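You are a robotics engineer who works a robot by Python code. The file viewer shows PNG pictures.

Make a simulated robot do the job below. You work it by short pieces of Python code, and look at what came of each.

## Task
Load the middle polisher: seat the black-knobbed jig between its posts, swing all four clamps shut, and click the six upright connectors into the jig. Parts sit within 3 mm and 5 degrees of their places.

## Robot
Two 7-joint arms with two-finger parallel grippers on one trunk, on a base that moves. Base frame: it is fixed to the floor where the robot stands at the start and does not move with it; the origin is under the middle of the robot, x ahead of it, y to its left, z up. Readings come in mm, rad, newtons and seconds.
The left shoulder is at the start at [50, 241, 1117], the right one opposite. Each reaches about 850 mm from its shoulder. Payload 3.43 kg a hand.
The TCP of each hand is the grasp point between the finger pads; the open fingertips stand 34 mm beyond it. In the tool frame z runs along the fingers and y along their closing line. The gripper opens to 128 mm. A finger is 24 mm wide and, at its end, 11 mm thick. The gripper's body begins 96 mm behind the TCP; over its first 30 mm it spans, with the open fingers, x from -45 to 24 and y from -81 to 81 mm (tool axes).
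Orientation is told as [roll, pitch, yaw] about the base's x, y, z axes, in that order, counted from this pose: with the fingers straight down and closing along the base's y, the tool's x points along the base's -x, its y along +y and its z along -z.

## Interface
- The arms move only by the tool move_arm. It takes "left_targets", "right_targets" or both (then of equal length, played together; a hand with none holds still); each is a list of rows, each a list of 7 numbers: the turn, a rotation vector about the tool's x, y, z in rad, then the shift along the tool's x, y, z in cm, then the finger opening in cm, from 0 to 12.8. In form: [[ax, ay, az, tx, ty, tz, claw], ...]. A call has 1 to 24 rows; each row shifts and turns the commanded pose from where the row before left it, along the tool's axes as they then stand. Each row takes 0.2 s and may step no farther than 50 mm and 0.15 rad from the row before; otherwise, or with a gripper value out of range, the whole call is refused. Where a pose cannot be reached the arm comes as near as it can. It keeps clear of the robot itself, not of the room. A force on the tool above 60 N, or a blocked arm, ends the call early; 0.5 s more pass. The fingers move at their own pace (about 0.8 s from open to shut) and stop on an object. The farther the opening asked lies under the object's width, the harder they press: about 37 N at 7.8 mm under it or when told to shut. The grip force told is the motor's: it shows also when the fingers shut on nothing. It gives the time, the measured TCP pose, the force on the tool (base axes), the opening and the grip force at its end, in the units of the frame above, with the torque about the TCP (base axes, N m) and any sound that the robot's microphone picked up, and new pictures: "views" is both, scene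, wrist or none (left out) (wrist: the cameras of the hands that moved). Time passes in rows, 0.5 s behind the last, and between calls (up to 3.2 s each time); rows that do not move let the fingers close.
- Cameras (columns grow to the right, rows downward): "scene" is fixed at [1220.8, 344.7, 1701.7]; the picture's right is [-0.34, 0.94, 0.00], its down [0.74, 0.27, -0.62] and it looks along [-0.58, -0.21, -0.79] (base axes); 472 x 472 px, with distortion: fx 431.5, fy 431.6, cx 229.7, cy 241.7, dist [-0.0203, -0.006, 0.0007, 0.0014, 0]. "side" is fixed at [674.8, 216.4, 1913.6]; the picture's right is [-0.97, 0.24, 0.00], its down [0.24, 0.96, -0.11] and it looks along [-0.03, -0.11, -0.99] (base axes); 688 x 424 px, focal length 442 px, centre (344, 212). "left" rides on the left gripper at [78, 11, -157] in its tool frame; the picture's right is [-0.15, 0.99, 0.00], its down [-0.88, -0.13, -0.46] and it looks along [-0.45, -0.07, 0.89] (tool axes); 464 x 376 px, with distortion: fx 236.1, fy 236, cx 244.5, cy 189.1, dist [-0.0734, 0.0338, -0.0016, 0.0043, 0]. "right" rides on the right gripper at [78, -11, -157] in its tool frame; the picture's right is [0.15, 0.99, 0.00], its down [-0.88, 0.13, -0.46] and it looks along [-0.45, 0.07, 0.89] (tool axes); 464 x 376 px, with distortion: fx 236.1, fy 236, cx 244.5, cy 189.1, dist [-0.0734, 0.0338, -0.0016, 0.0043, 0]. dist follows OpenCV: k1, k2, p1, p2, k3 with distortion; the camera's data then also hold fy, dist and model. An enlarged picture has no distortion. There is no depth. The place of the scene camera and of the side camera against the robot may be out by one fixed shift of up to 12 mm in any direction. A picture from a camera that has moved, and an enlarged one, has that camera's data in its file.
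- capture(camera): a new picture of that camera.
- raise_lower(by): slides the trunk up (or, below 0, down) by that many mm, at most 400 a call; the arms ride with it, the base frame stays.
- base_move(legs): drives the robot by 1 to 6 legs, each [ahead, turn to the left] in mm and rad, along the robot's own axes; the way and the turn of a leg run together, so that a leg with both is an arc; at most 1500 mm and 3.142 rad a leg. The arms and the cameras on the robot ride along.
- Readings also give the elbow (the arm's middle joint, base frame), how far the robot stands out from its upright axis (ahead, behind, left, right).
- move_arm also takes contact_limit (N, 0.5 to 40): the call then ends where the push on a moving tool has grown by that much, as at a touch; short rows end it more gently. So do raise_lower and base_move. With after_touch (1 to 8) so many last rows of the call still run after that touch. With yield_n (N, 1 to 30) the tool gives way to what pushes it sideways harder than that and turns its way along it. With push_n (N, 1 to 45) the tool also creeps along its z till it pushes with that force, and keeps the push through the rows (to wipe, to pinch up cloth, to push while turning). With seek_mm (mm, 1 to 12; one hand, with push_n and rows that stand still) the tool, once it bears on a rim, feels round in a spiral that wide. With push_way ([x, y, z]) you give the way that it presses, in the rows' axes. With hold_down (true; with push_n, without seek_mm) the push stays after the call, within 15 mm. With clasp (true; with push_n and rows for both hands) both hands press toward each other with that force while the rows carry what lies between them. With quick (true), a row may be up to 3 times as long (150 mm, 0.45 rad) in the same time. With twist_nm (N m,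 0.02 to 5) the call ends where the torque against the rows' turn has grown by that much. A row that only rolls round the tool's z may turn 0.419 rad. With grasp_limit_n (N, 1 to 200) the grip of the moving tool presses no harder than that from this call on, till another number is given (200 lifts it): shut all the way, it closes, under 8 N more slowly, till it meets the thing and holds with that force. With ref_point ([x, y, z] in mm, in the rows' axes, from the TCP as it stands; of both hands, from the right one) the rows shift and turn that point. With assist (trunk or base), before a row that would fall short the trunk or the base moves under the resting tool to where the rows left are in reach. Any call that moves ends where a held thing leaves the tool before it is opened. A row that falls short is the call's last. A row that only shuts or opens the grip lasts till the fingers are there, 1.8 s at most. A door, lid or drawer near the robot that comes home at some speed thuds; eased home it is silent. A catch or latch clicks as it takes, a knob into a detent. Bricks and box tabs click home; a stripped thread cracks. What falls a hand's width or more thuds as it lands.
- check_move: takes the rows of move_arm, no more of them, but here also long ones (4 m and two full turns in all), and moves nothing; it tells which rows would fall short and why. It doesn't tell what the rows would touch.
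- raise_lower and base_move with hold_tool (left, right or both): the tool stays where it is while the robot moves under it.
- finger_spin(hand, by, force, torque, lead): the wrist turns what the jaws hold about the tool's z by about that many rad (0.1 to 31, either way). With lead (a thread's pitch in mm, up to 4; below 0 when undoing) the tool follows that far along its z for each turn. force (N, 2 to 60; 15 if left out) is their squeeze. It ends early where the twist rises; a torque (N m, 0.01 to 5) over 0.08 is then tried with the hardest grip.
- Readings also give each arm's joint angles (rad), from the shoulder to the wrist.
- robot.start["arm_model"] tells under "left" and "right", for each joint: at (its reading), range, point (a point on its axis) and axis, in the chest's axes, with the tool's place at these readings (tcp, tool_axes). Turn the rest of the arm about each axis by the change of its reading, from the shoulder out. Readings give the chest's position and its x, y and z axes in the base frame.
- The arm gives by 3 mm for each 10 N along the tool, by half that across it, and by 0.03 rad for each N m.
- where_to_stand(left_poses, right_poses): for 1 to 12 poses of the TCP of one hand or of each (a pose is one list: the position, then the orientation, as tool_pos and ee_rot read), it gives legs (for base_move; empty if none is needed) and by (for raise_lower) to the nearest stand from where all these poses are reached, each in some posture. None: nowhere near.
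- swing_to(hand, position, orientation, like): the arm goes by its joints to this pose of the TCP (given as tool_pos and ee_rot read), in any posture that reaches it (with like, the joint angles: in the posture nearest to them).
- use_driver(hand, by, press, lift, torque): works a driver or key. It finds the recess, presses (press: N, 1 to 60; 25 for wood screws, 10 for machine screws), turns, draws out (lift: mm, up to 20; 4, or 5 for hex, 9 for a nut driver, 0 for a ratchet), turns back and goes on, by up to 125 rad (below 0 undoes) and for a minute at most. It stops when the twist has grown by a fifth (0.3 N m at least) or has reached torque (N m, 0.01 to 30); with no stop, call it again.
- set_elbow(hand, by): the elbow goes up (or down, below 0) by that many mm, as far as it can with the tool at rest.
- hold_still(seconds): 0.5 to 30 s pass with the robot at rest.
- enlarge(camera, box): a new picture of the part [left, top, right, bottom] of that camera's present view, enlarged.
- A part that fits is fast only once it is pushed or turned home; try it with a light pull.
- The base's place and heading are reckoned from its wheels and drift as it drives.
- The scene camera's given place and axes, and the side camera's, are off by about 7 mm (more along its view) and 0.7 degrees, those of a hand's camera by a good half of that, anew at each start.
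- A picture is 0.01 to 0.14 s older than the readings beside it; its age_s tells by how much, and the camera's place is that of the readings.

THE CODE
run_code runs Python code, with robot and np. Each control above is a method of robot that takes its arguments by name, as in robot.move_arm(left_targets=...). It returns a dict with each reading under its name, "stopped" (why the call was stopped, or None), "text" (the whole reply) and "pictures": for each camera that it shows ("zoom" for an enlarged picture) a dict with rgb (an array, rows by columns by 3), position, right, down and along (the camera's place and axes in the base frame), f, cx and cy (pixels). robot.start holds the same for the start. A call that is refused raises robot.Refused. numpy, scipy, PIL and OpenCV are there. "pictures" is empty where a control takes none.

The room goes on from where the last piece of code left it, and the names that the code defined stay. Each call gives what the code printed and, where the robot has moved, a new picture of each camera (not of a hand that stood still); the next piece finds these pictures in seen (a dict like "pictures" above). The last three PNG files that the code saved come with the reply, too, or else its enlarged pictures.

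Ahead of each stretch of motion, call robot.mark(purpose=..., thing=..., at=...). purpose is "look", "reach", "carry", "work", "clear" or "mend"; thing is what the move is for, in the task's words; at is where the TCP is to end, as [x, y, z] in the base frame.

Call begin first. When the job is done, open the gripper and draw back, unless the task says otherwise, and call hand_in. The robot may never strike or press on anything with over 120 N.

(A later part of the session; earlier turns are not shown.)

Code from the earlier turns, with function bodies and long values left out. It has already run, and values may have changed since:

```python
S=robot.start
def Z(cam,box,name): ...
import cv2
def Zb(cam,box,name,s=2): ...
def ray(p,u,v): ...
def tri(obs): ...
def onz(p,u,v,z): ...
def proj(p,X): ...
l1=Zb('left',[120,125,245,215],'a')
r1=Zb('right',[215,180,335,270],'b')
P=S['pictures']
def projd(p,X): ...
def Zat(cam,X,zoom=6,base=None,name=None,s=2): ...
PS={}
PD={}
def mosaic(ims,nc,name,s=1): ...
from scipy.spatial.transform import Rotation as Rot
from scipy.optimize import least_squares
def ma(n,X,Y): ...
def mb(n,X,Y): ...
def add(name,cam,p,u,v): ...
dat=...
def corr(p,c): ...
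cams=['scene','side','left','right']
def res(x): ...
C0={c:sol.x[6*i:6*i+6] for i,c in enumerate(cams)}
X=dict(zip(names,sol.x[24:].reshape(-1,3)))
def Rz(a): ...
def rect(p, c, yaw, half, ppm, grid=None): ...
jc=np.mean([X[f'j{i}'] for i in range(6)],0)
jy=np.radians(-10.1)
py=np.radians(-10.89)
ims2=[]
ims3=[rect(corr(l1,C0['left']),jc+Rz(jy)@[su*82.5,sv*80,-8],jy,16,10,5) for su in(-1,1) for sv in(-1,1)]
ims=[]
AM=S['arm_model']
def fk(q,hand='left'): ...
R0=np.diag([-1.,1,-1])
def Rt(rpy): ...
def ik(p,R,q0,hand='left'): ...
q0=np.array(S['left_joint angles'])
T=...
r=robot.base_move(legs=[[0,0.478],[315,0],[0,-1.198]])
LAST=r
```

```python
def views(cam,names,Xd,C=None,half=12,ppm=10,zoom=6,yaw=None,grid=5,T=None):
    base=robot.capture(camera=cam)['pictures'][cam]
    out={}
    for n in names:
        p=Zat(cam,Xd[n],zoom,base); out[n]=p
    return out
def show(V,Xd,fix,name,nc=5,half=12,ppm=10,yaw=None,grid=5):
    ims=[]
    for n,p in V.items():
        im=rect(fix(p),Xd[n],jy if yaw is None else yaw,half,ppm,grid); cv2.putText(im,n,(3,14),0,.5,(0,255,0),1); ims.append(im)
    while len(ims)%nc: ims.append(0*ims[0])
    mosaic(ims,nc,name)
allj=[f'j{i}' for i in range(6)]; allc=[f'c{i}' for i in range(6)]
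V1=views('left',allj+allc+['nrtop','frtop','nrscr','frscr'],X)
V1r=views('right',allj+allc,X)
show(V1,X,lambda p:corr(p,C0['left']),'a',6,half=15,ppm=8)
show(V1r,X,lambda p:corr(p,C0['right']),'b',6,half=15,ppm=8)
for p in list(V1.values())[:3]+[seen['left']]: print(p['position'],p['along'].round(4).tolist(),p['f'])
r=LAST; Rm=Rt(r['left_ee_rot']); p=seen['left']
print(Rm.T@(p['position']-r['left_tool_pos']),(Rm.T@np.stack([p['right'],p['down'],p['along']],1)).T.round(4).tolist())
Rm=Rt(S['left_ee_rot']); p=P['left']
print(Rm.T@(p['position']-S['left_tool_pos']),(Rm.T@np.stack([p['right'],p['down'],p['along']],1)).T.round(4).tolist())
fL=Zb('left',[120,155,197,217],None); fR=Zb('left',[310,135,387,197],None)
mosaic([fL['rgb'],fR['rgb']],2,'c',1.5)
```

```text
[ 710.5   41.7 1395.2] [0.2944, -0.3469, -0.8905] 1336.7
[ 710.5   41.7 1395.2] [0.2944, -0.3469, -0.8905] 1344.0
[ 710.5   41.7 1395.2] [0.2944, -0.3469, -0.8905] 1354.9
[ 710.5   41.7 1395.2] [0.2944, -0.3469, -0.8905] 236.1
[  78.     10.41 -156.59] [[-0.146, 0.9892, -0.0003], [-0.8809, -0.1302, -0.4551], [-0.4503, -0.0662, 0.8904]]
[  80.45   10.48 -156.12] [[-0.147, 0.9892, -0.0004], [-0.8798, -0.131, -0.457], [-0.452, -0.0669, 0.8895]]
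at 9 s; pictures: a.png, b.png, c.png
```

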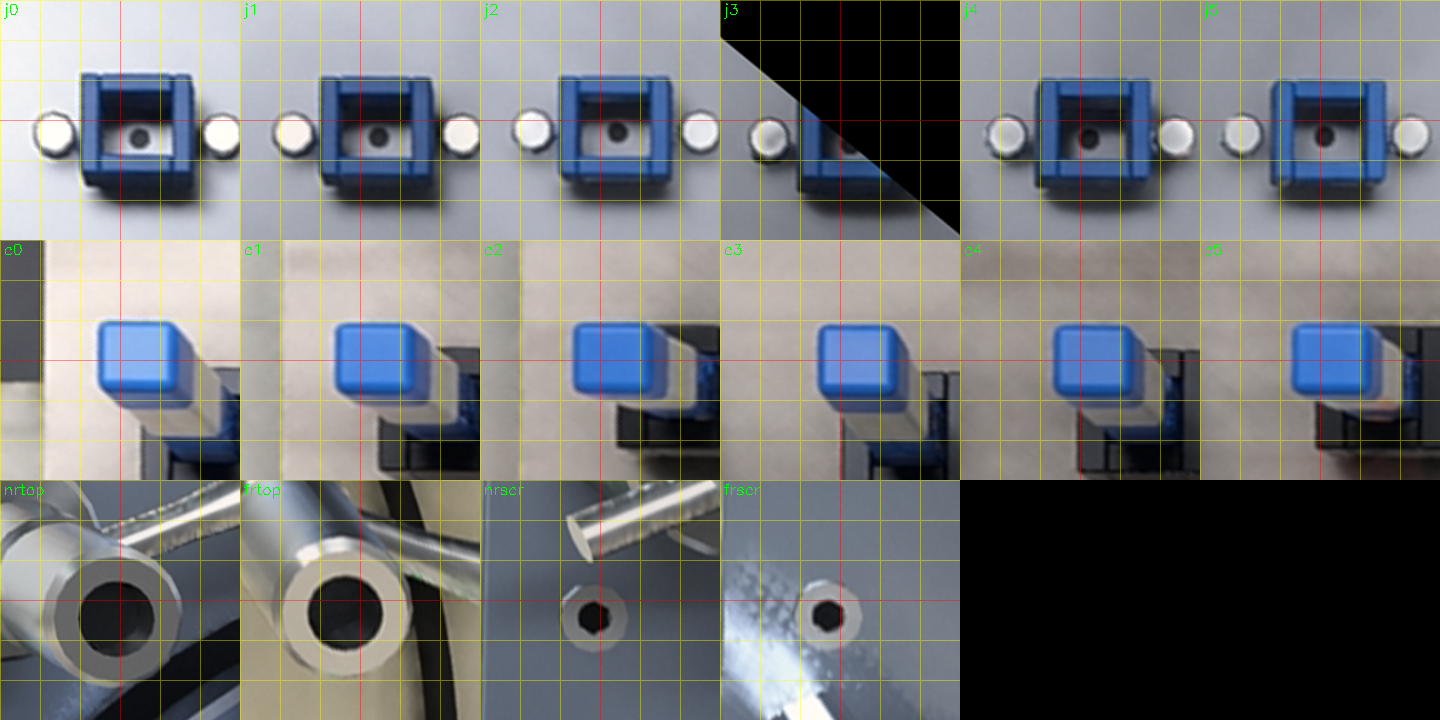

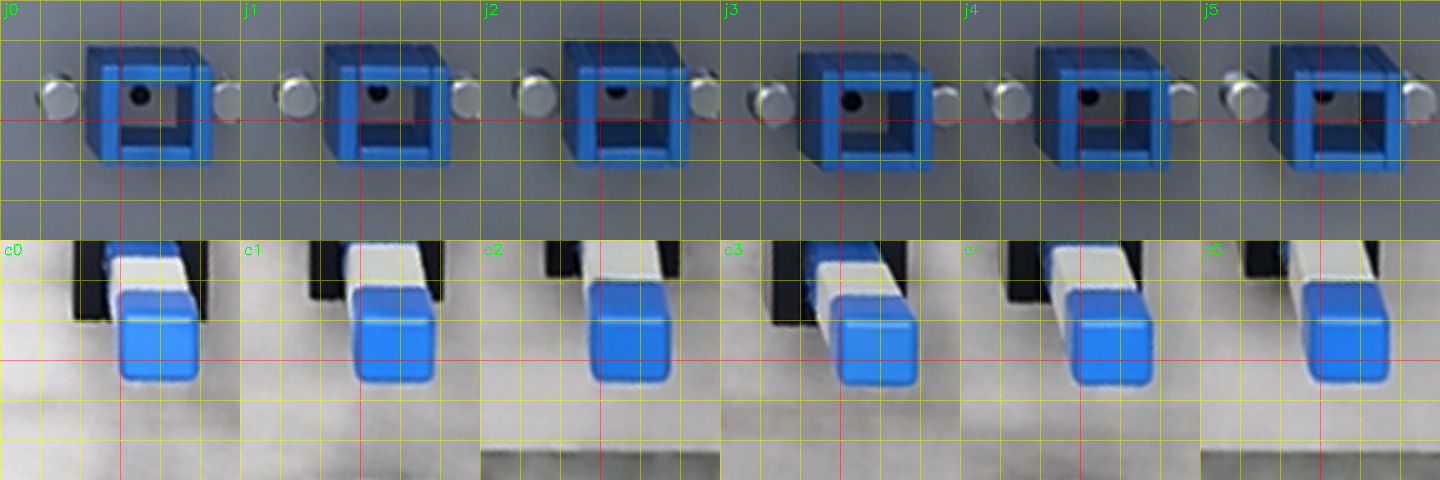

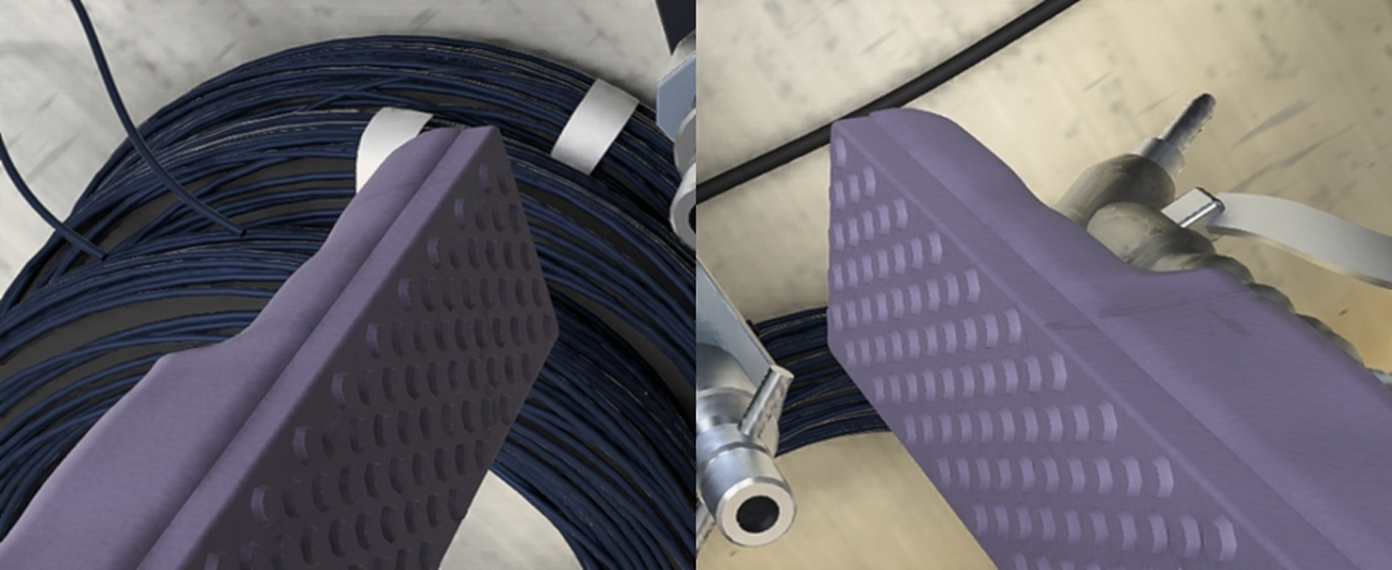

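```python
from scipy.ndimage import map_coordinates, gaussian_filter
def poly_samples(pts,closed=True,step=1.5,trim=0.08):
    Pp=[];N=[]
    for i in range(len(pts) if closed else len(pts)-1):
        a,b=pts[i],pts[(i+1)%len(pts)];L=np.linalg.norm(b-a)
        if L<1e-6: continue
        k=max(1,int(L/step)); t=trim+(1-2*trim)*(np.arange(k)+.5)/k
        Pp.append(a+(b-a)*t[:,None]); d=(b-a)/L; N.append(np.tile([d[1],-d[0]],(k,1)))
    return np.vstack(Pp),np.vstack(N)
def rectpts(c,R,a,b,z=0): return c+np.array([[-a,-b,z],[a,-b,z],[a,b,z],[-a,b,z]])/[2,2,1]@R.T
def circ(c,r,n=32):
    t=np.arange(n)*2*np.pi/n; return c+r*np.stack([np.cos(t),np.sin(t),0*t],1)
def hull(uv): return cv2.convexHull(uv.astype(np.float32))[:,0].astype(float)
def model(kind,p,c,R):
    if kind=='sock': L=[poly_samples(proj(p,rectpts(c,R,8.2,9.8))),poly_samples(hull(proj(p,np.vstack([rectpts(c,R,12.2,13.8,-0.2),rectpts(c,R,12.2,13.8,-7.5)]))))]
    elif kind=='top': L=[poly_samples(proj(p,circ(c,4.7)))]
    elif kind=='scr': L=[poly_samples(proj(p,circ(c,4.0))),poly_samples(proj(p,circ(c,1.85,16)))]
    elif kind=='cap':
        h=hull(proj(p,np.vstack([rectpts(c,R,6.6,7.8,-1),rectpts(c,R,6.6,7.8,-9)])))
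        Pp,N=poly_samples(h); sg=np.sign(((Pp-h.mean(0))*N).sum(1))[:,None]
        L=[(Pp+sg*N*p['f']/((c-p['position'])@p['along']),N)]
    return np.vstack([l[0] for l in L]),np.vstack([l[1] for l in L])
def grads(p,s=1.0):
    im=np.sqrt(p['rgb'].astype(np.float32)+5)*16
    return [np.stack([gaussian_filter(im[...,k],s,order=o) for k in range(3)],-1) for o in ((0,1),(1,0))]
def fit2d(p,Pp,N,rad):
    gx,gy=grads(p)
    def sc(D):
        Q=(Pp[None]+D[:,None]-0.5).astype(np.float32)
        g=cv2.remap(gx,Q[...,0],Q[...,1],cv2.INTER_LINEAR)*N[None,:,0:1]+cv2.remap(gy,Q[...,0],Q[...,1],cv2.INTER_LINEAR)*N[None,:,1:2]
        return np.sqrt(np.linalg.norm(g,axis=-1)).mean(1)
    best=np.zeros(2)
    for rr,st in ((rad,max(1,rad/35)),(2,0.1)):
        g=np.arange(-rr,rr+1e-6,st);D=np.stack(np.meshgrid(g,g),-1).reshape(-1,2)+best
        s=sc(D);best=D[s.argmax()]
    return best,s.max()
def kind_of(n): return 'top' if n.endswith('top') else 'scr' if n.endswith('scr') else 'cap' if n[0] in 'ch' else 'sock'
def measure(V,Xd,fix,name,radmm=6,yaw=None,nc=6,half=13):
    out={};ims=[]
    for n,p in V.items():
        q=fix(p);c=np.array(Xd[n],float);R=Rz(jy if yaw is None else yaw)
        Pp,N=model(kind_of(n),q,c,R); sc=q['f']/((c-q['position'])@q['along'])
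        d,s=fit2d(q,Pp,N,radmm*sc); uv=proj(q,c)+d; out[n]=(p,uv,s)
        k=240/(2*half*sc); M=np.array([[k,0,120-k*(uv[0]-.5)],[0,k,120-k*(uv[1]-.5)]])
        im=cv2.warpAffine(p['rgb'],M,(240,240),flags=cv2.INTER_CUBIC)
        for a in ((Pp+d-uv)*k+120)[::max(1,int(4/k))]: cv2.circle(im,(int(round(a[0])),int(round(a[1]))),0,(255,0,0),-1)
        cv2.putText(im,f'{n} {s:.1f}',(3,14),0,.5,(0,255,0),1); ims.append(im)
    while len(ims)%nc: ims.append(0*ims[0])
    if name: mosaic(ims,nc,name)
    return out,ims
tops=[n+'top' for n in dat]; scrs=[n+'scr' for n in dat]
M1,i1=measure(V1,X,lambda p:corr(p,C0['left']),None)
M1r,i2=measure(V1r,X,lambda p:corr(p,C0['right']),None,7)
mosaic(i1+i2,6,'a')
Vs=views('scene',allj+allc+tops+scrs,X); Vd=views('side',allj+allc,X); Vd.update({n+k:PD[n] for k in('top','scr') for n in dat})
Ms,i1=measure(Vs,X,lambda p:corr(p,C0['scene']),None,3,nc=7)
Md,i2=measure(Vd,X,lambda p:corr(p,C0['side']),None,3,nc=7)
mosaic(i1+i2,7,'b')
M0,i1=measure({n:l1 for n in allj+['c0','c1','c3','c4']},X,lambda p:corr(p,C0['left']),None,3)
M0r,i2=measure({n:r1 for n in allj+allc},X,lambda p:corr(p,C0['right']),None,3)
mosaic(i1+i2,6,'c')
```

```text
at 9 s; pictures: a.png, b.png, c.png
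```

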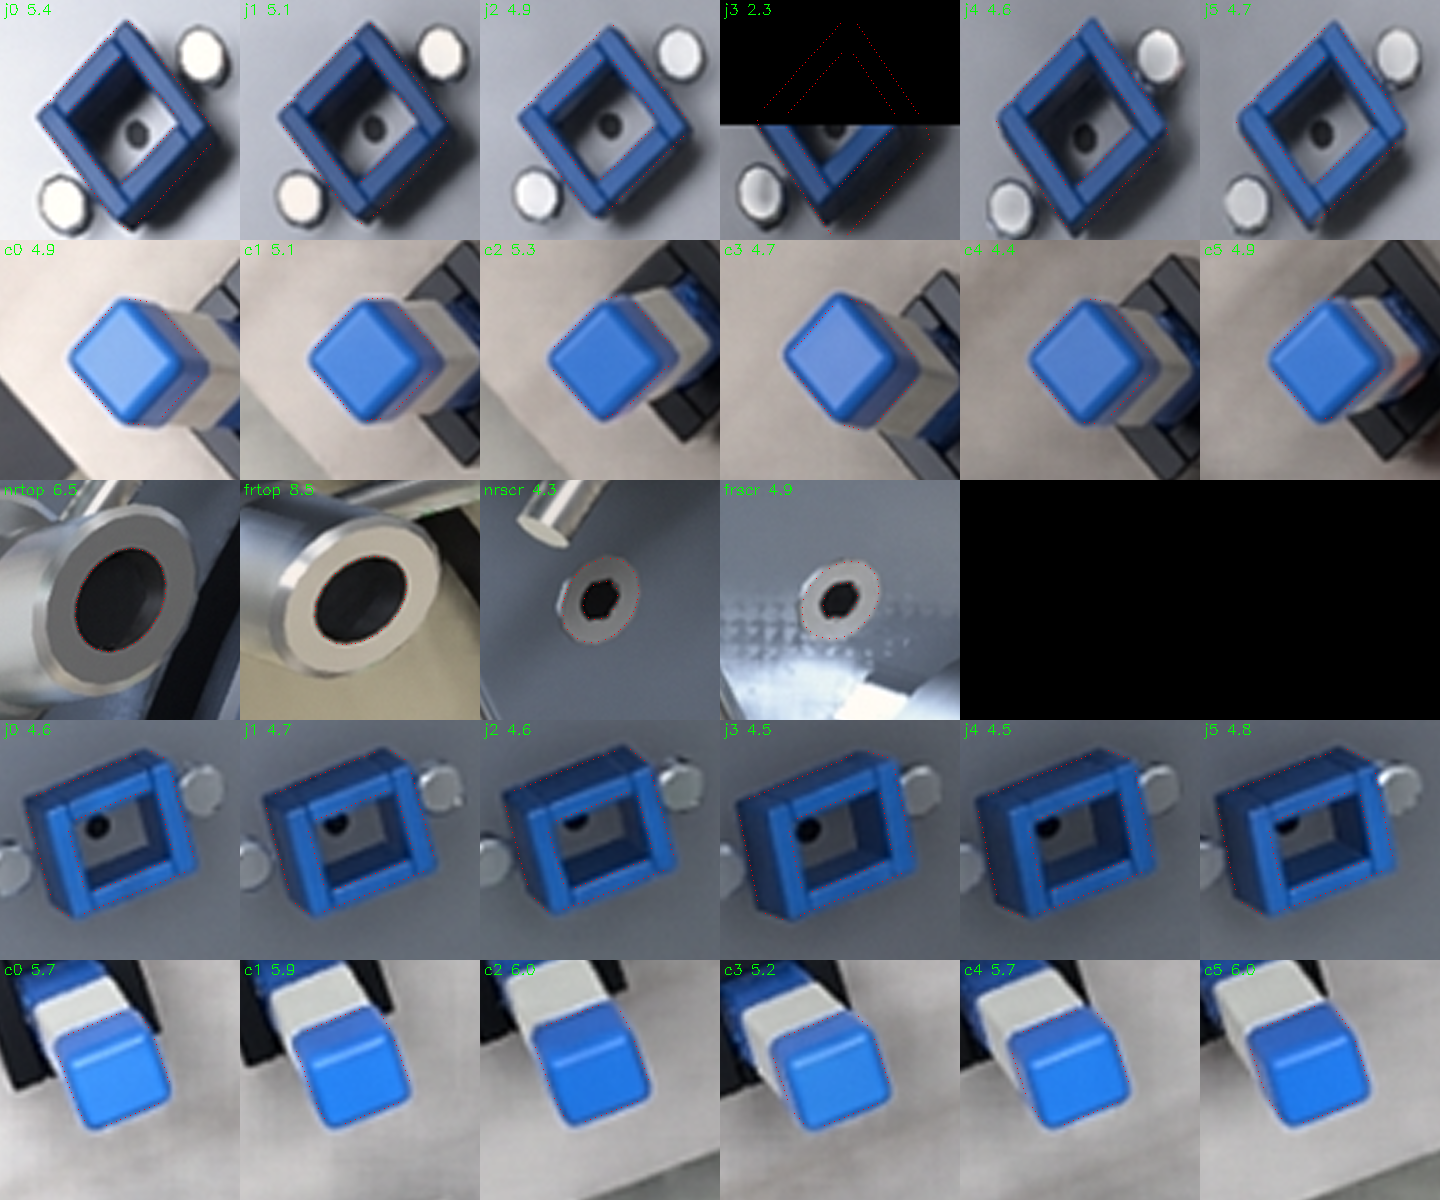

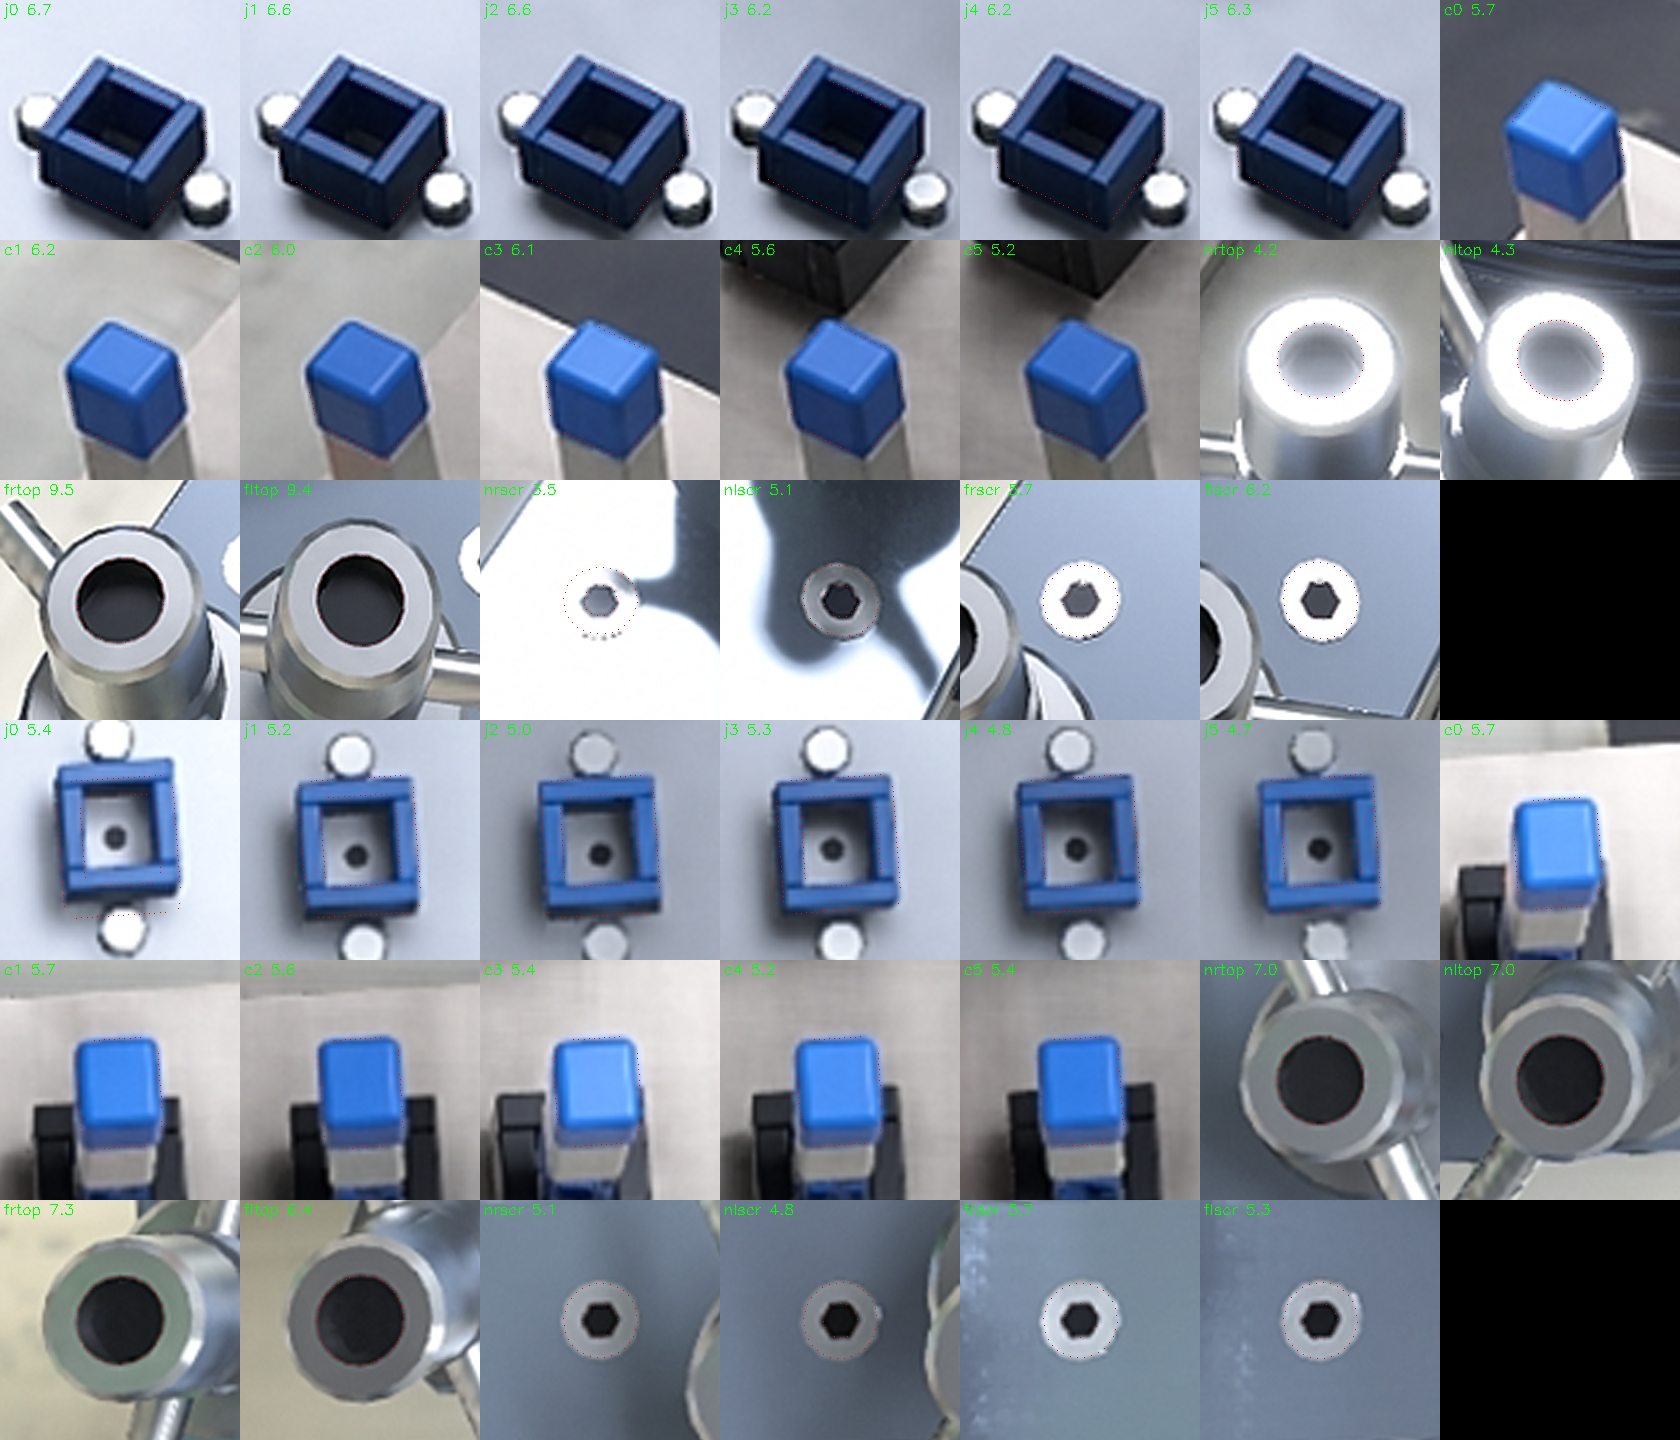

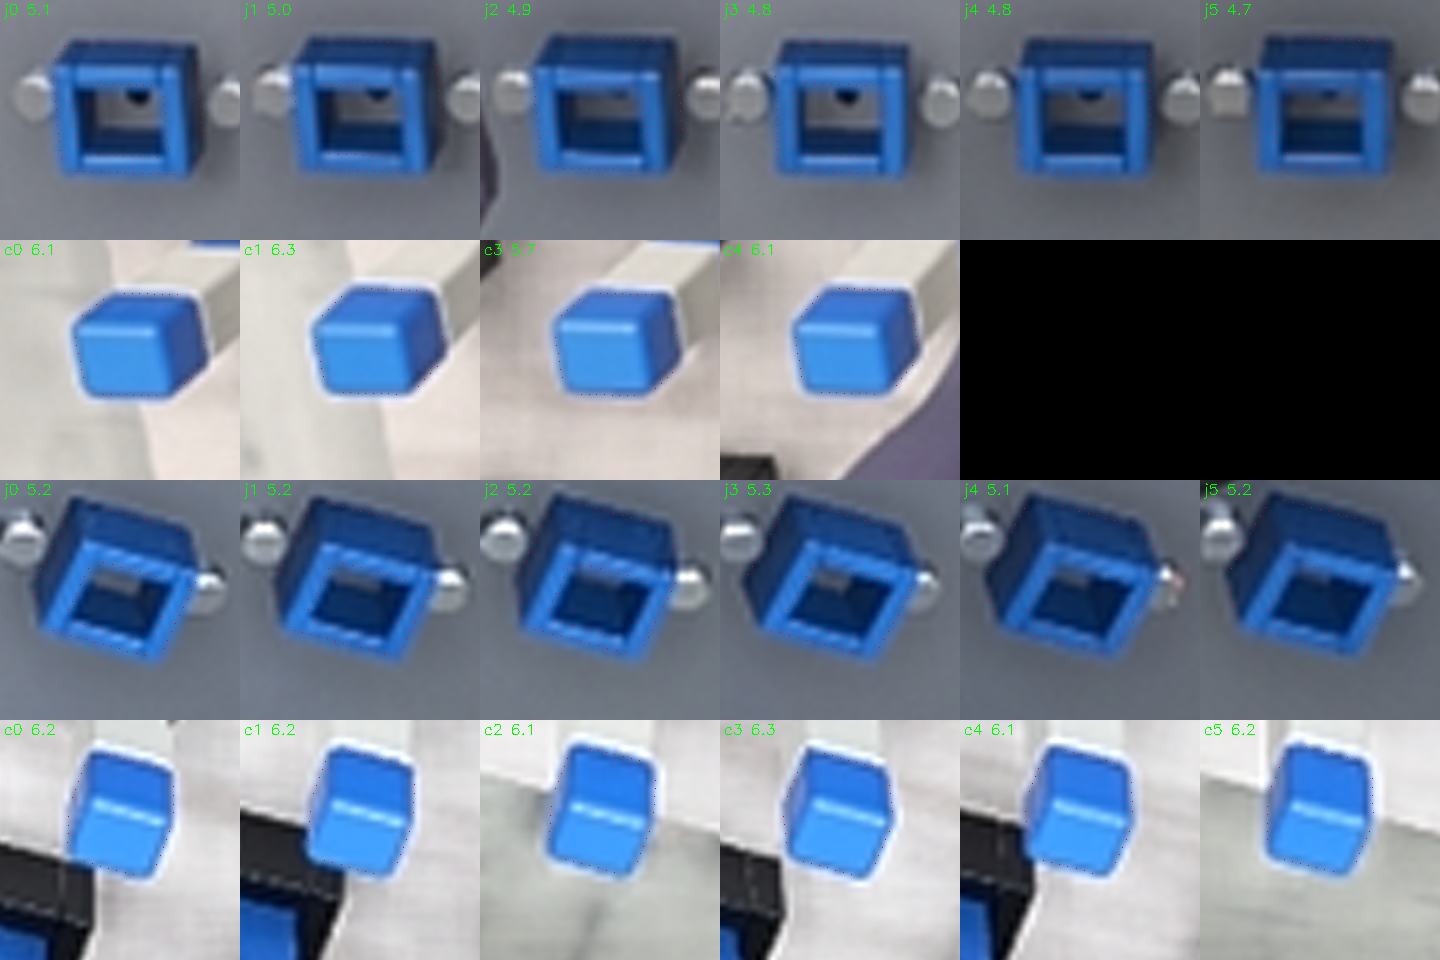

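```python
del M1['j3'], Md['j0']
# nominal mount of left camera in tool frame
Rn=np.array([[-0.1465,0.9892,0],[-0.8803,-0.1305,-0.456],[-0.451,-0.0668,0.89]]).T
U,_,Vt=np.linalg.svd(Rn);Rn=U@Vt; tn=np.array([78.,11,-157])
def toolcam(p):
    q=dict(p);q['position']=tn;q['right'],q['down'],q['along']=Rn.T;return q
FING=[(fL,np.array([496,126])/1.5,[12,-64,34]),(fL,np.array([558,333])/1.5,[-12,-64,34]),(fR,np.array([833-696,123])/1.5,[12,64,34]),(fR,np.array([828-696,346])/1.5,[-12,64,34])]
for p,uv,Xt in FING: print(uv,proj(toolcam(p),Xt),onz(toolcam(p),*uv,34),onz(corr(toolcam(p),C0['left']),*uv,34))
ST=[('scene',Ms,0),('side',Md,0),('left',M0,1),('right',M0r,1),('left',M1,0),('right',M1r,0)]
def rigid(p,R,t):
    q=dict(p);q['position']=R@p['position']+t
    for k in('right','down','along'): q[k]=R@p[k]
    return q
def BA(ST,Xi,fing=True,verbose=True):
    names=sorted({n for _,M,_ in ST for n in M}); ns=len(ST)
    def unpack(x):
        return {c:x[6*i:6*i+6] for i,c in enumerate(cams)},x[24:27],x[27:27+6*ns].reshape(-1,6),dict(zip(names,x[27+6*ns:].reshape(-1,3)))
    pre=[]
    for cam,M,old in ST:
        ns_=list(M); pre.append((ns_,M[ns_[0]][0],np.array([[(M[n][1][0]-M[n][0]['cx'])/M[n][0]['f'],(M[n][1][1]-M[n][0]['cy'])/M[n][0]['f']] for n in ns_]),np.array([M[n][0]['f'] for n in ns_])))
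    def res(x,parts=False):
        C,b,E,Xx=unpack(x); r=[]
        for (cam,M,old),e,(ns_,p,xy,f) in zip(ST,E,pre):
            q=corr(corr(p,e),C[cam])
            if old: q=rigid(q,Rz(b[2]),np.r_[b[:2],0])
            d=np.array([Xx[n] for n in ns_])-q['position']; z=d@q['along']
            sg=np.hypot(0.4/f,0.05/z)
            r.append(((np.stack([d@q['right']/z,d@q['down']/z],1)-xy)/sg[:,None]).ravel())
        if parts: return r
        for (cam,M,old),e in zip(ST,E):
            r.append(e/([.01]*3+[1e-5]*3 if cam in('scene','side') else [.7]*3+[.001]*3))
        for c in cams:
            sp,sr=(8,0.008) if c in('scene','side') else (2.5,0.0045)
            r.append(np.r_[C[c][:3]/sp,C[c][3:]/sr])
        r.append(b/[4,4,.01])
        for grp in (tops,scrs,allc,allj,[f'k{i}' for i in range(6)]):
            zz=np.array([Xx[n][2] for n in grp if n in Xx])
            if len(zz): r.append((zz-zz.mean())/0.05)
        r.append((np.mean([Xx[n+'top']-Xx[n+'scr'] for n in dat],0)[:2])/0.05)
        if fing:
            for p,uv,Xt in FING: r.append((proj(corr(toolcam(p),C['left']),Xt)-uv)/3)
        return np.concatenate(r)
    x0=np.r_[np.concatenate([C0[c] for c in cams]),np.zeros(3+6*ns),np.concatenate([Xi[n] for n in names])]
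    s=least_squares(res,x0,x_scale='jac',loss='soft_l1',f_scale=2)
    C,b,E,Xx=unpack(s.x)
    if verbose:
        print('cost',round(s.cost,1),len(s.fun),'base',b[:2],np.degrees(b[2]).round(2))
        for c in cams: print(c,C[c][:3],np.degrees(C[c][3:]))
        for st,e,rr in zip(ST,E,res(s.x,True)): print(' st',st[0],e[:3],1000*e[3:],'rms',rr.std().round(2))
    return C,E,Xx
C1,E1,X1=BA(ST,X,False)
for p,uv,Xt in FING: print(onz(corr(toolcam(p),C1['left']),*uv,34))
C1,E1,X1=BA(ST,X,True)
for p,uv,Xt in FING: print(onz(corr(toolcam(p),C1['left']),*uv,34))
def summary(X):
    cen=np.mean([X[n] for n in tops],0); uu=X['frtop']+X['fltop']-X['nrtop']-X['nltop']; vv=X['nltop']+X['fltop']-X['nrtop']-X['frtop']
    print('posts',cen,np.linalg.norm(uu)/2,np.linalg.norm(vv)/2,np.degrees(np.arctan2(uu[1],uu[0])),np.degrees(np.arctan2(-vv[0],vv[1])))
    for k in 'jck':
        if all(k+str(i) in X for i in range(6)):
            uu=X[k+'2']+X[k+'5']-X[k+'0']-X[k+'3'];vv=sum(X[f'{k}{i+3}']-X[f'{k}{i}'] for i in range(3))
            print(k,np.mean([X[f'{k}{i}'] for i in range(6)],0),np.linalg.norm(uu)/4,np.linalg.norm(vv)/3,np.degrees(np.arctan2(uu[1],uu[0])),np.degrees(np.arctan2(-vv[0],vv[1])))
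summary(X1)
```

```text
[330.67  84.  ] [309.93  79.47] [ 10.84 -61.13  34.  ] [  8.95 -63.39  34.  ]
[372. 222.] [353.88 219.92] [-12.78 -61.27  34.  ] [-15.2  -63.45  34.  ]
[91.33 82.  ] [53.14 74.08] [10.03 69.37 34.  ] [ 8.85 69.76 34.  ]
[ 88.   230.67] [ 53.75 228.44] [-13.12  69.08  34.  ] [-14.76  69.57  34.  ]
cost 24.5 261 base [2.57 6.47] -0.44
scene [-1.84  6.01  5.12] [-0.12 -0.09 -0.19]
side [-5.12  1.67  0.66] [-0.04 -0.42  0.37]
left [-0.64  0.28 -3.75] [-0.1   0.07 -0.31]
right [-0.37  0.99  3.28] [0.14 0.09 0.3 ]
 st scene [-0.  0.  0.] [-0. -0. -0.] rms 0.37
 st side [-0.  0.  0.] [-0. -0.  0.] rms 0.49
 st left [-0.13  0.18  0.21] [-0.21 -0.04 -0.03] rms 0.33
 st right [ 0.35 -0.24  0.23] [ 0.54  0.06 -0.02] rms 0.28
 st left [ 0.08 -0.16 -0.47] [ 0.12  0.1  -0.19] rms 0.67
 st right [-0.38  0.32 -0.01] [-0.42  0.02  0.25] rms 0.41
[ 10.38 -62.88  34.  ]
[-13.72 -62.91  34.  ]
[10.34 70.09 34.  ]
[-13.25  69.92  34.  ]
cost 33.5 269 base [0.84 6.58] -0.44
scene [-5.16  7.31 12.74] [-0.12 -0.06 -0.15]
side [-4.63 -1.37  8.35] [-0.04 -0.42  0.42]
left [-4.14 -1.19  2.58] [-0.11  0.05 -0.27]
right [-2.26 -0.66  8.52] [ 0.17 -0.01  0.33]
 st scene [-0.  0.  0.] [-0. -0. -0.] rms 0.37
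 st side [-0. -0.  0.] [-0. -0.  0.] rms 0.49
 st left [-0.02  0.25  0.05] [-0.26  0.01 -0.1 ] rms 0.32
 st right [ 0.25 -0.32  0.21] [0.59 0.05 0.09] rms 0.25
 st left [ 0.2  -0.14 -0.56] [ 0.14  0.2  -0.11] rms 0.68
 st right [-0.42  0.26  0.13] [-0.44 -0.06  0.15] rms 0.44
[ 11.62 -64.26  34.  ]
[-11.69 -64.3   34.  ]
[11.48 64.4  34.  ]
[-11.35  64.22  34.  ]
posts [930.3  264.11 991.04] 163.7524935476738 158.77054730171542 -11.251905207524999 -11.27496967565916
j [606.96  65.11 768.76] 38.15499702010075 84.36349120421599 -10.456541578677324 -10.410980477938198
c [583.05 -65.2  803.97] 45.13732263724179 40.15283142974654 -10.431466544974462 -10.50358900159474
at 9 s; pictures: none, as the robot has not moved
```

```python
def cur():
    return np.array(LAST['left_tool_pos'],float),Rt(LAST['left_ee_rot'])
def smoothpath(pts,rad=60):
    pts=[np.array(p,float) for p in pts]; out=[pts[0]]
    for i in range(1,len(pts)-1):
        a,b,c=pts[i-1],pts[i],pts[i+1]; la,lc=np.linalg.norm(a-b),np.linalg.norm(c-b)
        rr=rad[i-1] if not np.isscalar(rad) else rad
        ra=min(rr,la*(1 if i==1 else .5)); rc=min(rr,lc*(1 if i==len(pts)-2 else .5))
        A=b+(a-b)*ra/la;Cc=b+(c-b)*rc/lc
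        for t in np.linspace(0,1,15): out.append((1-t)**2*A+2*t*(1-t)*b+t*t*Cc)
    out.append(pts[-1]); out=np.array(out)
    s=np.r_[0,np.cumsum(np.linalg.norm(np.diff(out,axis=0),axis=1))]
    return out,s
def profile(n,ramp=2):
    w=np.array([min(1,(i+1)/(ramp+1),(n-i)/(ramp+1)) for i in range(n)]); return np.cumsum(w)/w.sum()
def to_rows(p0,R0_,poses,grips):
    rows=[];p,R=p0,R0_
    for (p1,R1),g in zip(poses,grips):
        rows.append([*Rot.from_matrix(R.T@R1).as_rotvec(),*(R.T@(p1-p)/10),g/10]); p,R=p1,R1
    return [[float(x) for x in r] for r in rows]
def plan(way,R1,g0,g1,step=45,rad=60,start=None,ramp=2,tw=(0,0.8),gw=(0,0.7),nmin=1):
    p0,Ra=start or cur()
    if R1 is None: R1=Ra
    out,s=smoothpath([p0]+list(way),rad); rv=Rot.from_matrix(Ra.T@R1).as_rotvec()
    for n in range(nmin,60):
        f=profile(n,ramp); df=np.diff(np.r_[0,f]).max()
        if df*s[-1]<=step and df*np.linalg.norm(rv)/(tw[1]-tw[0])<=0.13: break
    poses=[(np.array([np.interp(x*s[-1],s,out[:,k]) for k in range(3)]),Ra@Rot.from_rotvec(rv*np.clip((x-tw[0])/(tw[1]-tw[0]),0,1)).as_matrix()) for x in f]
    return to_rows(p0,Ra,poses,[g0+(g1-g0)*np.clip((x-gw[0])/(gw[1]-gw[0]),0,1) for x in f])
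LOG=[]
def rep(r):
    print('t',r['time_s'],'stop',r['stopped'],'pos',r['left_tool_pos'],'rot',r['left_ee_rot'],'F',r['left_contact_force'],'M',r['left_moment'],'w',r['left_gripper_width'],r['left_finger_force'])
    print('   q',r['left_joint angles'],'elbow',r['left_elbow'],'chest',r['chest position'])
    for l in r['text'].split('\n'):
        if not l.startswith(('left_','right_','time_s','trunk','robot x','stands','chest')): print('   >>',l)
def go(rows,**k):
    global LAST
    LAST=robot.move_arm(left_targets=rows,**k); LOG.append((rows,k,LAST)); rep(LAST); return LAST
jy=np.radians(-10.44); py=np.radians(-11.26)
rows=plan([[607,65,1060],[607,65,865]],Rt([0,0,jy]),128,50,rad=110)
ck=robot.check_move(left_targets=rows); print(len(rows),ck['text'],{k:v for k,v in ck.items() if k!='text'})
```

```text
12 every row is in reach {'stopped': None, 'every row is in reach': '', 'pictures': {}}
at 9 s; pictures: scene, side
```

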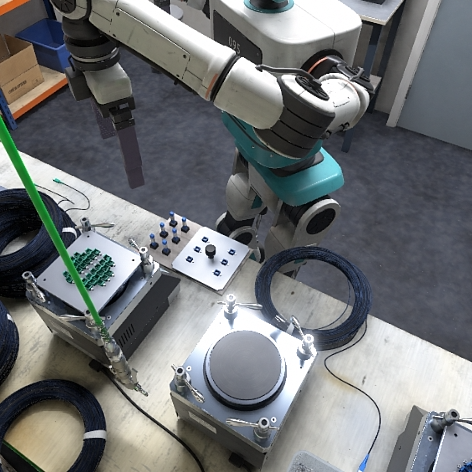

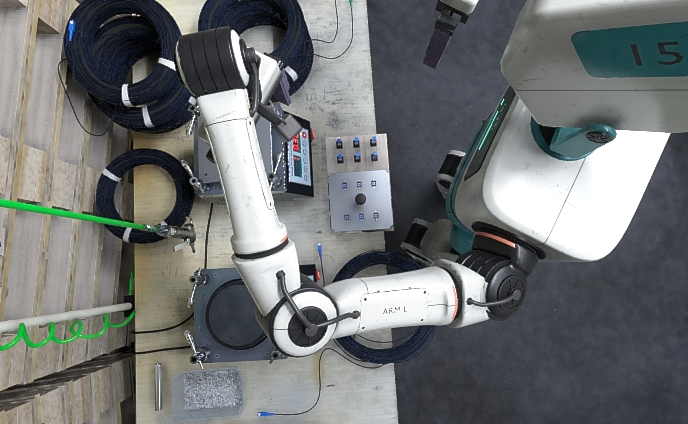

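```python
robot.mark(purpose='reach',thing='black-knobbed jig',at=[607,65,810])
go(rows)
V2=views('left',allj+allc,X1,zoom=5)
M2,_=measure(V2,X1,lambda p:corr(p,C1['left']),'a',5)
```

```text
t 11.3 stop None pos [607.2, 65.5, 864.4] rot [0.001, -0.001, -0.188] F [0.1, -0.4, -0.4] M [0.0, -0.01, 0.0] w 49.8 0.0
   q [1.669, 0.681, -2.14, 2.293, -1.864, 1.145, -0.953] elbow [786.9, 266.6, 1230.6] chest [282.0, 148.2, 1215.7]
   >> left joints allow a turn about the tool's z of: [2.094, -4.014]
at 11 s; pictures: scene, left, side, a.png
```

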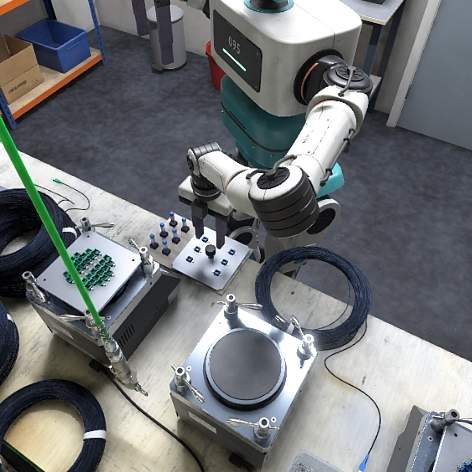

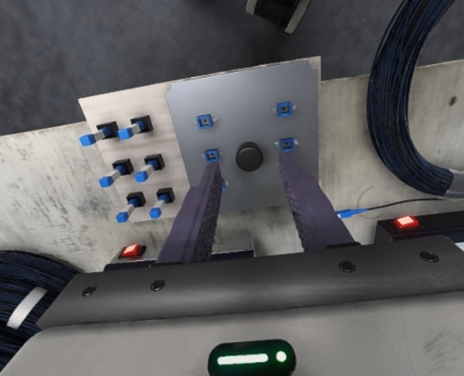

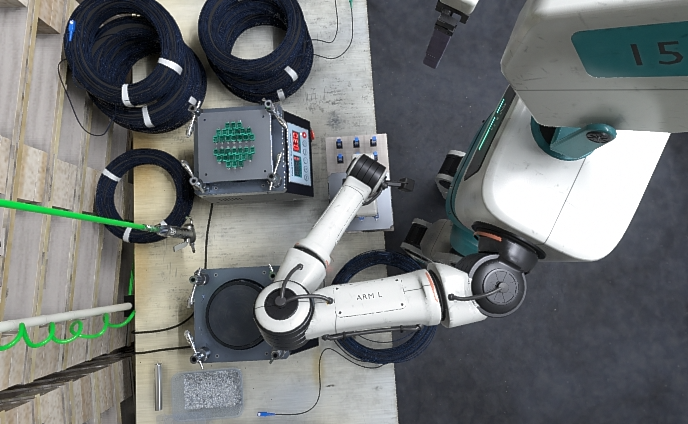

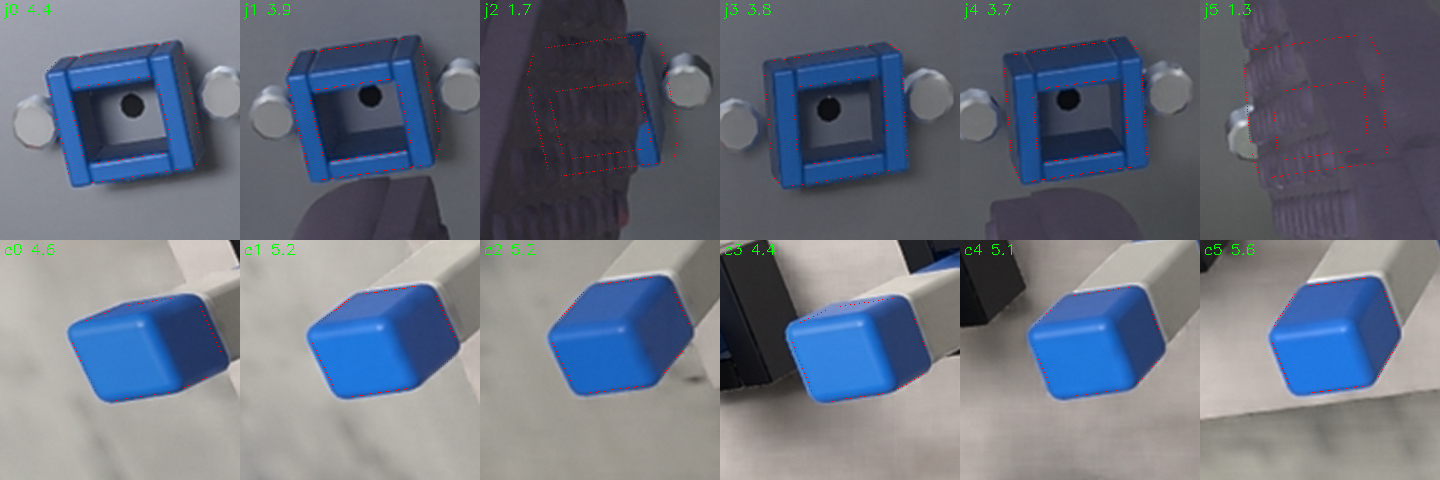

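```python
DIM=dict(ca=8.6,cb=9.8,ch=10.,cr=1.,ia=8.2,ib=9.8,oa=12.2,ob=13.8,sh=7.5,iz=0.)
def model(kind,p,c,R,D=None):
    D=D or DIM
    if kind=='sock': L=[poly_samples(proj(p,rectpts(c,R,D['ia'],D['ib'],-D['iz']))),poly_samples(hull(proj(p,np.vstack([rectpts(c,R,D['oa'],D['ob'],-0.2),rectpts(c,R,D['oa'],D['ob'],-D['sh'])]))))]
    elif kind=='top': L=[poly_samples(proj(p,circ(c,4.7)))]
    elif kind=='scr': L=[poly_samples(proj(p,circ(c,4.0))),poly_samples(proj(p,circ(c,1.85,16)))]
    elif kind=='cap':
        r=D['cr']
        h=hull(proj(p,np.vstack([rectpts(c,R,D['ca']-2*r,D['cb']-2*r,-r),rectpts(c,R,D['ca']-2*r,D['cb']-2*r,-D['ch']+r)])))
        Pp,N=poly_samples(h); sg=np.sign(((Pp-h.mean(0))*N).sum(1))[:,None]; N=N*sg
        m=((Pp-[p['cx'],p['cy']])*N).sum(1)[:,None]/p['f']
        L=[(Pp+N*r*np.sqrt(1+m*m)*p['f']/((c-[0,0,5]-p['position'])@p['along']),N)]
    return np.vstack([l[0] for l in L]),np.vstack([l[1] for l in L])
for n in('j2','j5'): V2.pop(n)
V1.pop('j3');Vd.pop('j0')
V0={n:l1 for n in allj+['c0','c1','c3','c4']};V0r={n:r1 for n in allj+allc}
M2,_=measure(V2,X1,lambda p:corr(p,C1['left']),None,5)
ST.append(('left',M2,0)); C1,E1,X1=BA(ST,X1); summary(X1)
from scipy.optimize import minimize
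def fitdims(kind,keys,items):
    G=[grads(p) for p,_,_ in items]
    def f(x):
        D=dict(DIM);D.update(zip(keys,x[:len(keys)]));tot=0
        for i,((q,c,uv),(gx,gy)) in enumerate(zip(items,G)):
            Pp,N=model(kind,q,c,Rz(jy),D); g=np.arange(-1.5,1.6,.25);Dd=np.stack(np.meshgrid(g,g),-1).reshape(-1,2)+uv-proj(q,c)
            Q=(Pp[None]+Dd[:,None]-.5).astype(np.float32)
            gg=cv2.remap(gx,Q[...,0],Q[...,1],cv2.INTER_LINEAR)*N[None,:,0:1]+cv2.remap(gy,Q[...,0],Q[...,1],cv2.INTER_LINEAR)*N[None,:,1:2]
            tot-=np.sqrt(np.linalg.norm(gg,axis=-1)).mean(1).max()
        return tot/len(items)
    x0=np.array([DIM[k] for k in keys])
    s=minimize(f,x0,method='Nelder-Mead',options=dict(maxfev=150,initial_simplex=np.vstack([x0,x0+.25*np.eye(len(keys))]))); print(keys,s.x,s.fun,f(x0)); return dict(zip(keys,s.x))
it=lambda ns:[(corr(M[n][0],C1[c]),X1[n],M[n][1]) for c,M in (('left',M2),('right',M1r),('left',M1)) for n in ns]
DIM.update(fitdims('cap',['ca','cb','ch','cr'],it(['c0','c2','c5'])))
DIM.update(fitdims('sock',['ia','ib','oa','ob','sh'],it(['j0','j1','j4'])))
b=robot.capture(camera='left')['pictures']['left']
ft=Zb('left',[195,130,311,224],'a')
Zb('left',[75,105,191,199],'b')
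for Xt in ([12,-24.9,34],[-12,-24.9,34],[12,24.9,34],[-12,24.9,34]): print(2*proj(corr(toolcam(ft),C1['left']),Xt))
```

```text
cost 35.4 295 base [2.22 5.96] -0.44
scene [-5.64  6.17 15.31] [-0.12 -0.06 -0.15]
side [-4.95 -1.68 10.66] [-0.03 -0.42  0.42]
left [-4.15 -1.23  2.55] [-0.12  0.05 -0.26]
right [-1.33 -0.22  8.98] [0.12 0.02 0.34]
 st scene [-0.  0.  0.] [-0. -0. -0.] rms 0.35
 st side [-0. -0.  0.] [-0. -0.  0.] rms 0.43
 st left [-0.06  0.34 -0.14] [-0.39 -0.08 -0.06] rms 0.36
 st right [ 0.27 -0.23  0.18] [0.5  0.05 0.01] rms 0.23
 st left [ 0.25 -0.13 -0.53] [ 0.19  0.15 -0.06] rms 0.79
 st right [-0.38  0.21  0.16] [-0.39 -0.04  0.24] rms 0.42
 st left [-0.07 -0.14  0.13] [ 0.08  0.11 -0.1 ] rms 0.27
posts [929.41 263.13 992.75] 163.04250867100248 158.07822402539745 -11.255119230380002 -11.278651012368883
j [607.47  64.99 771.41] 37.98275378206944 83.98910775183121 -10.447935117054998 -10.422398009859776
c [583.62 -64.76 806.43] 44.9651847986244 39.99132498241603 -10.41951894869641 -10.463673278688344
['ca', 'cb', 'ch', 'cr'] [ 8.59  9.53 10.56  0.83] -5.734757836405635 -5.582226122659433
['ia', 'ib', 'oa', 'ob', 'sh'] [ 7.8   9.22 12.14 13.71  8.75] -4.826471660990277 -4.561827256132725
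[192.68 255.2 ]
[233.64 454.91]
[660.28 191.65]
[677.35 397.86]
at 11 s; pictures: a.png, b.png
```

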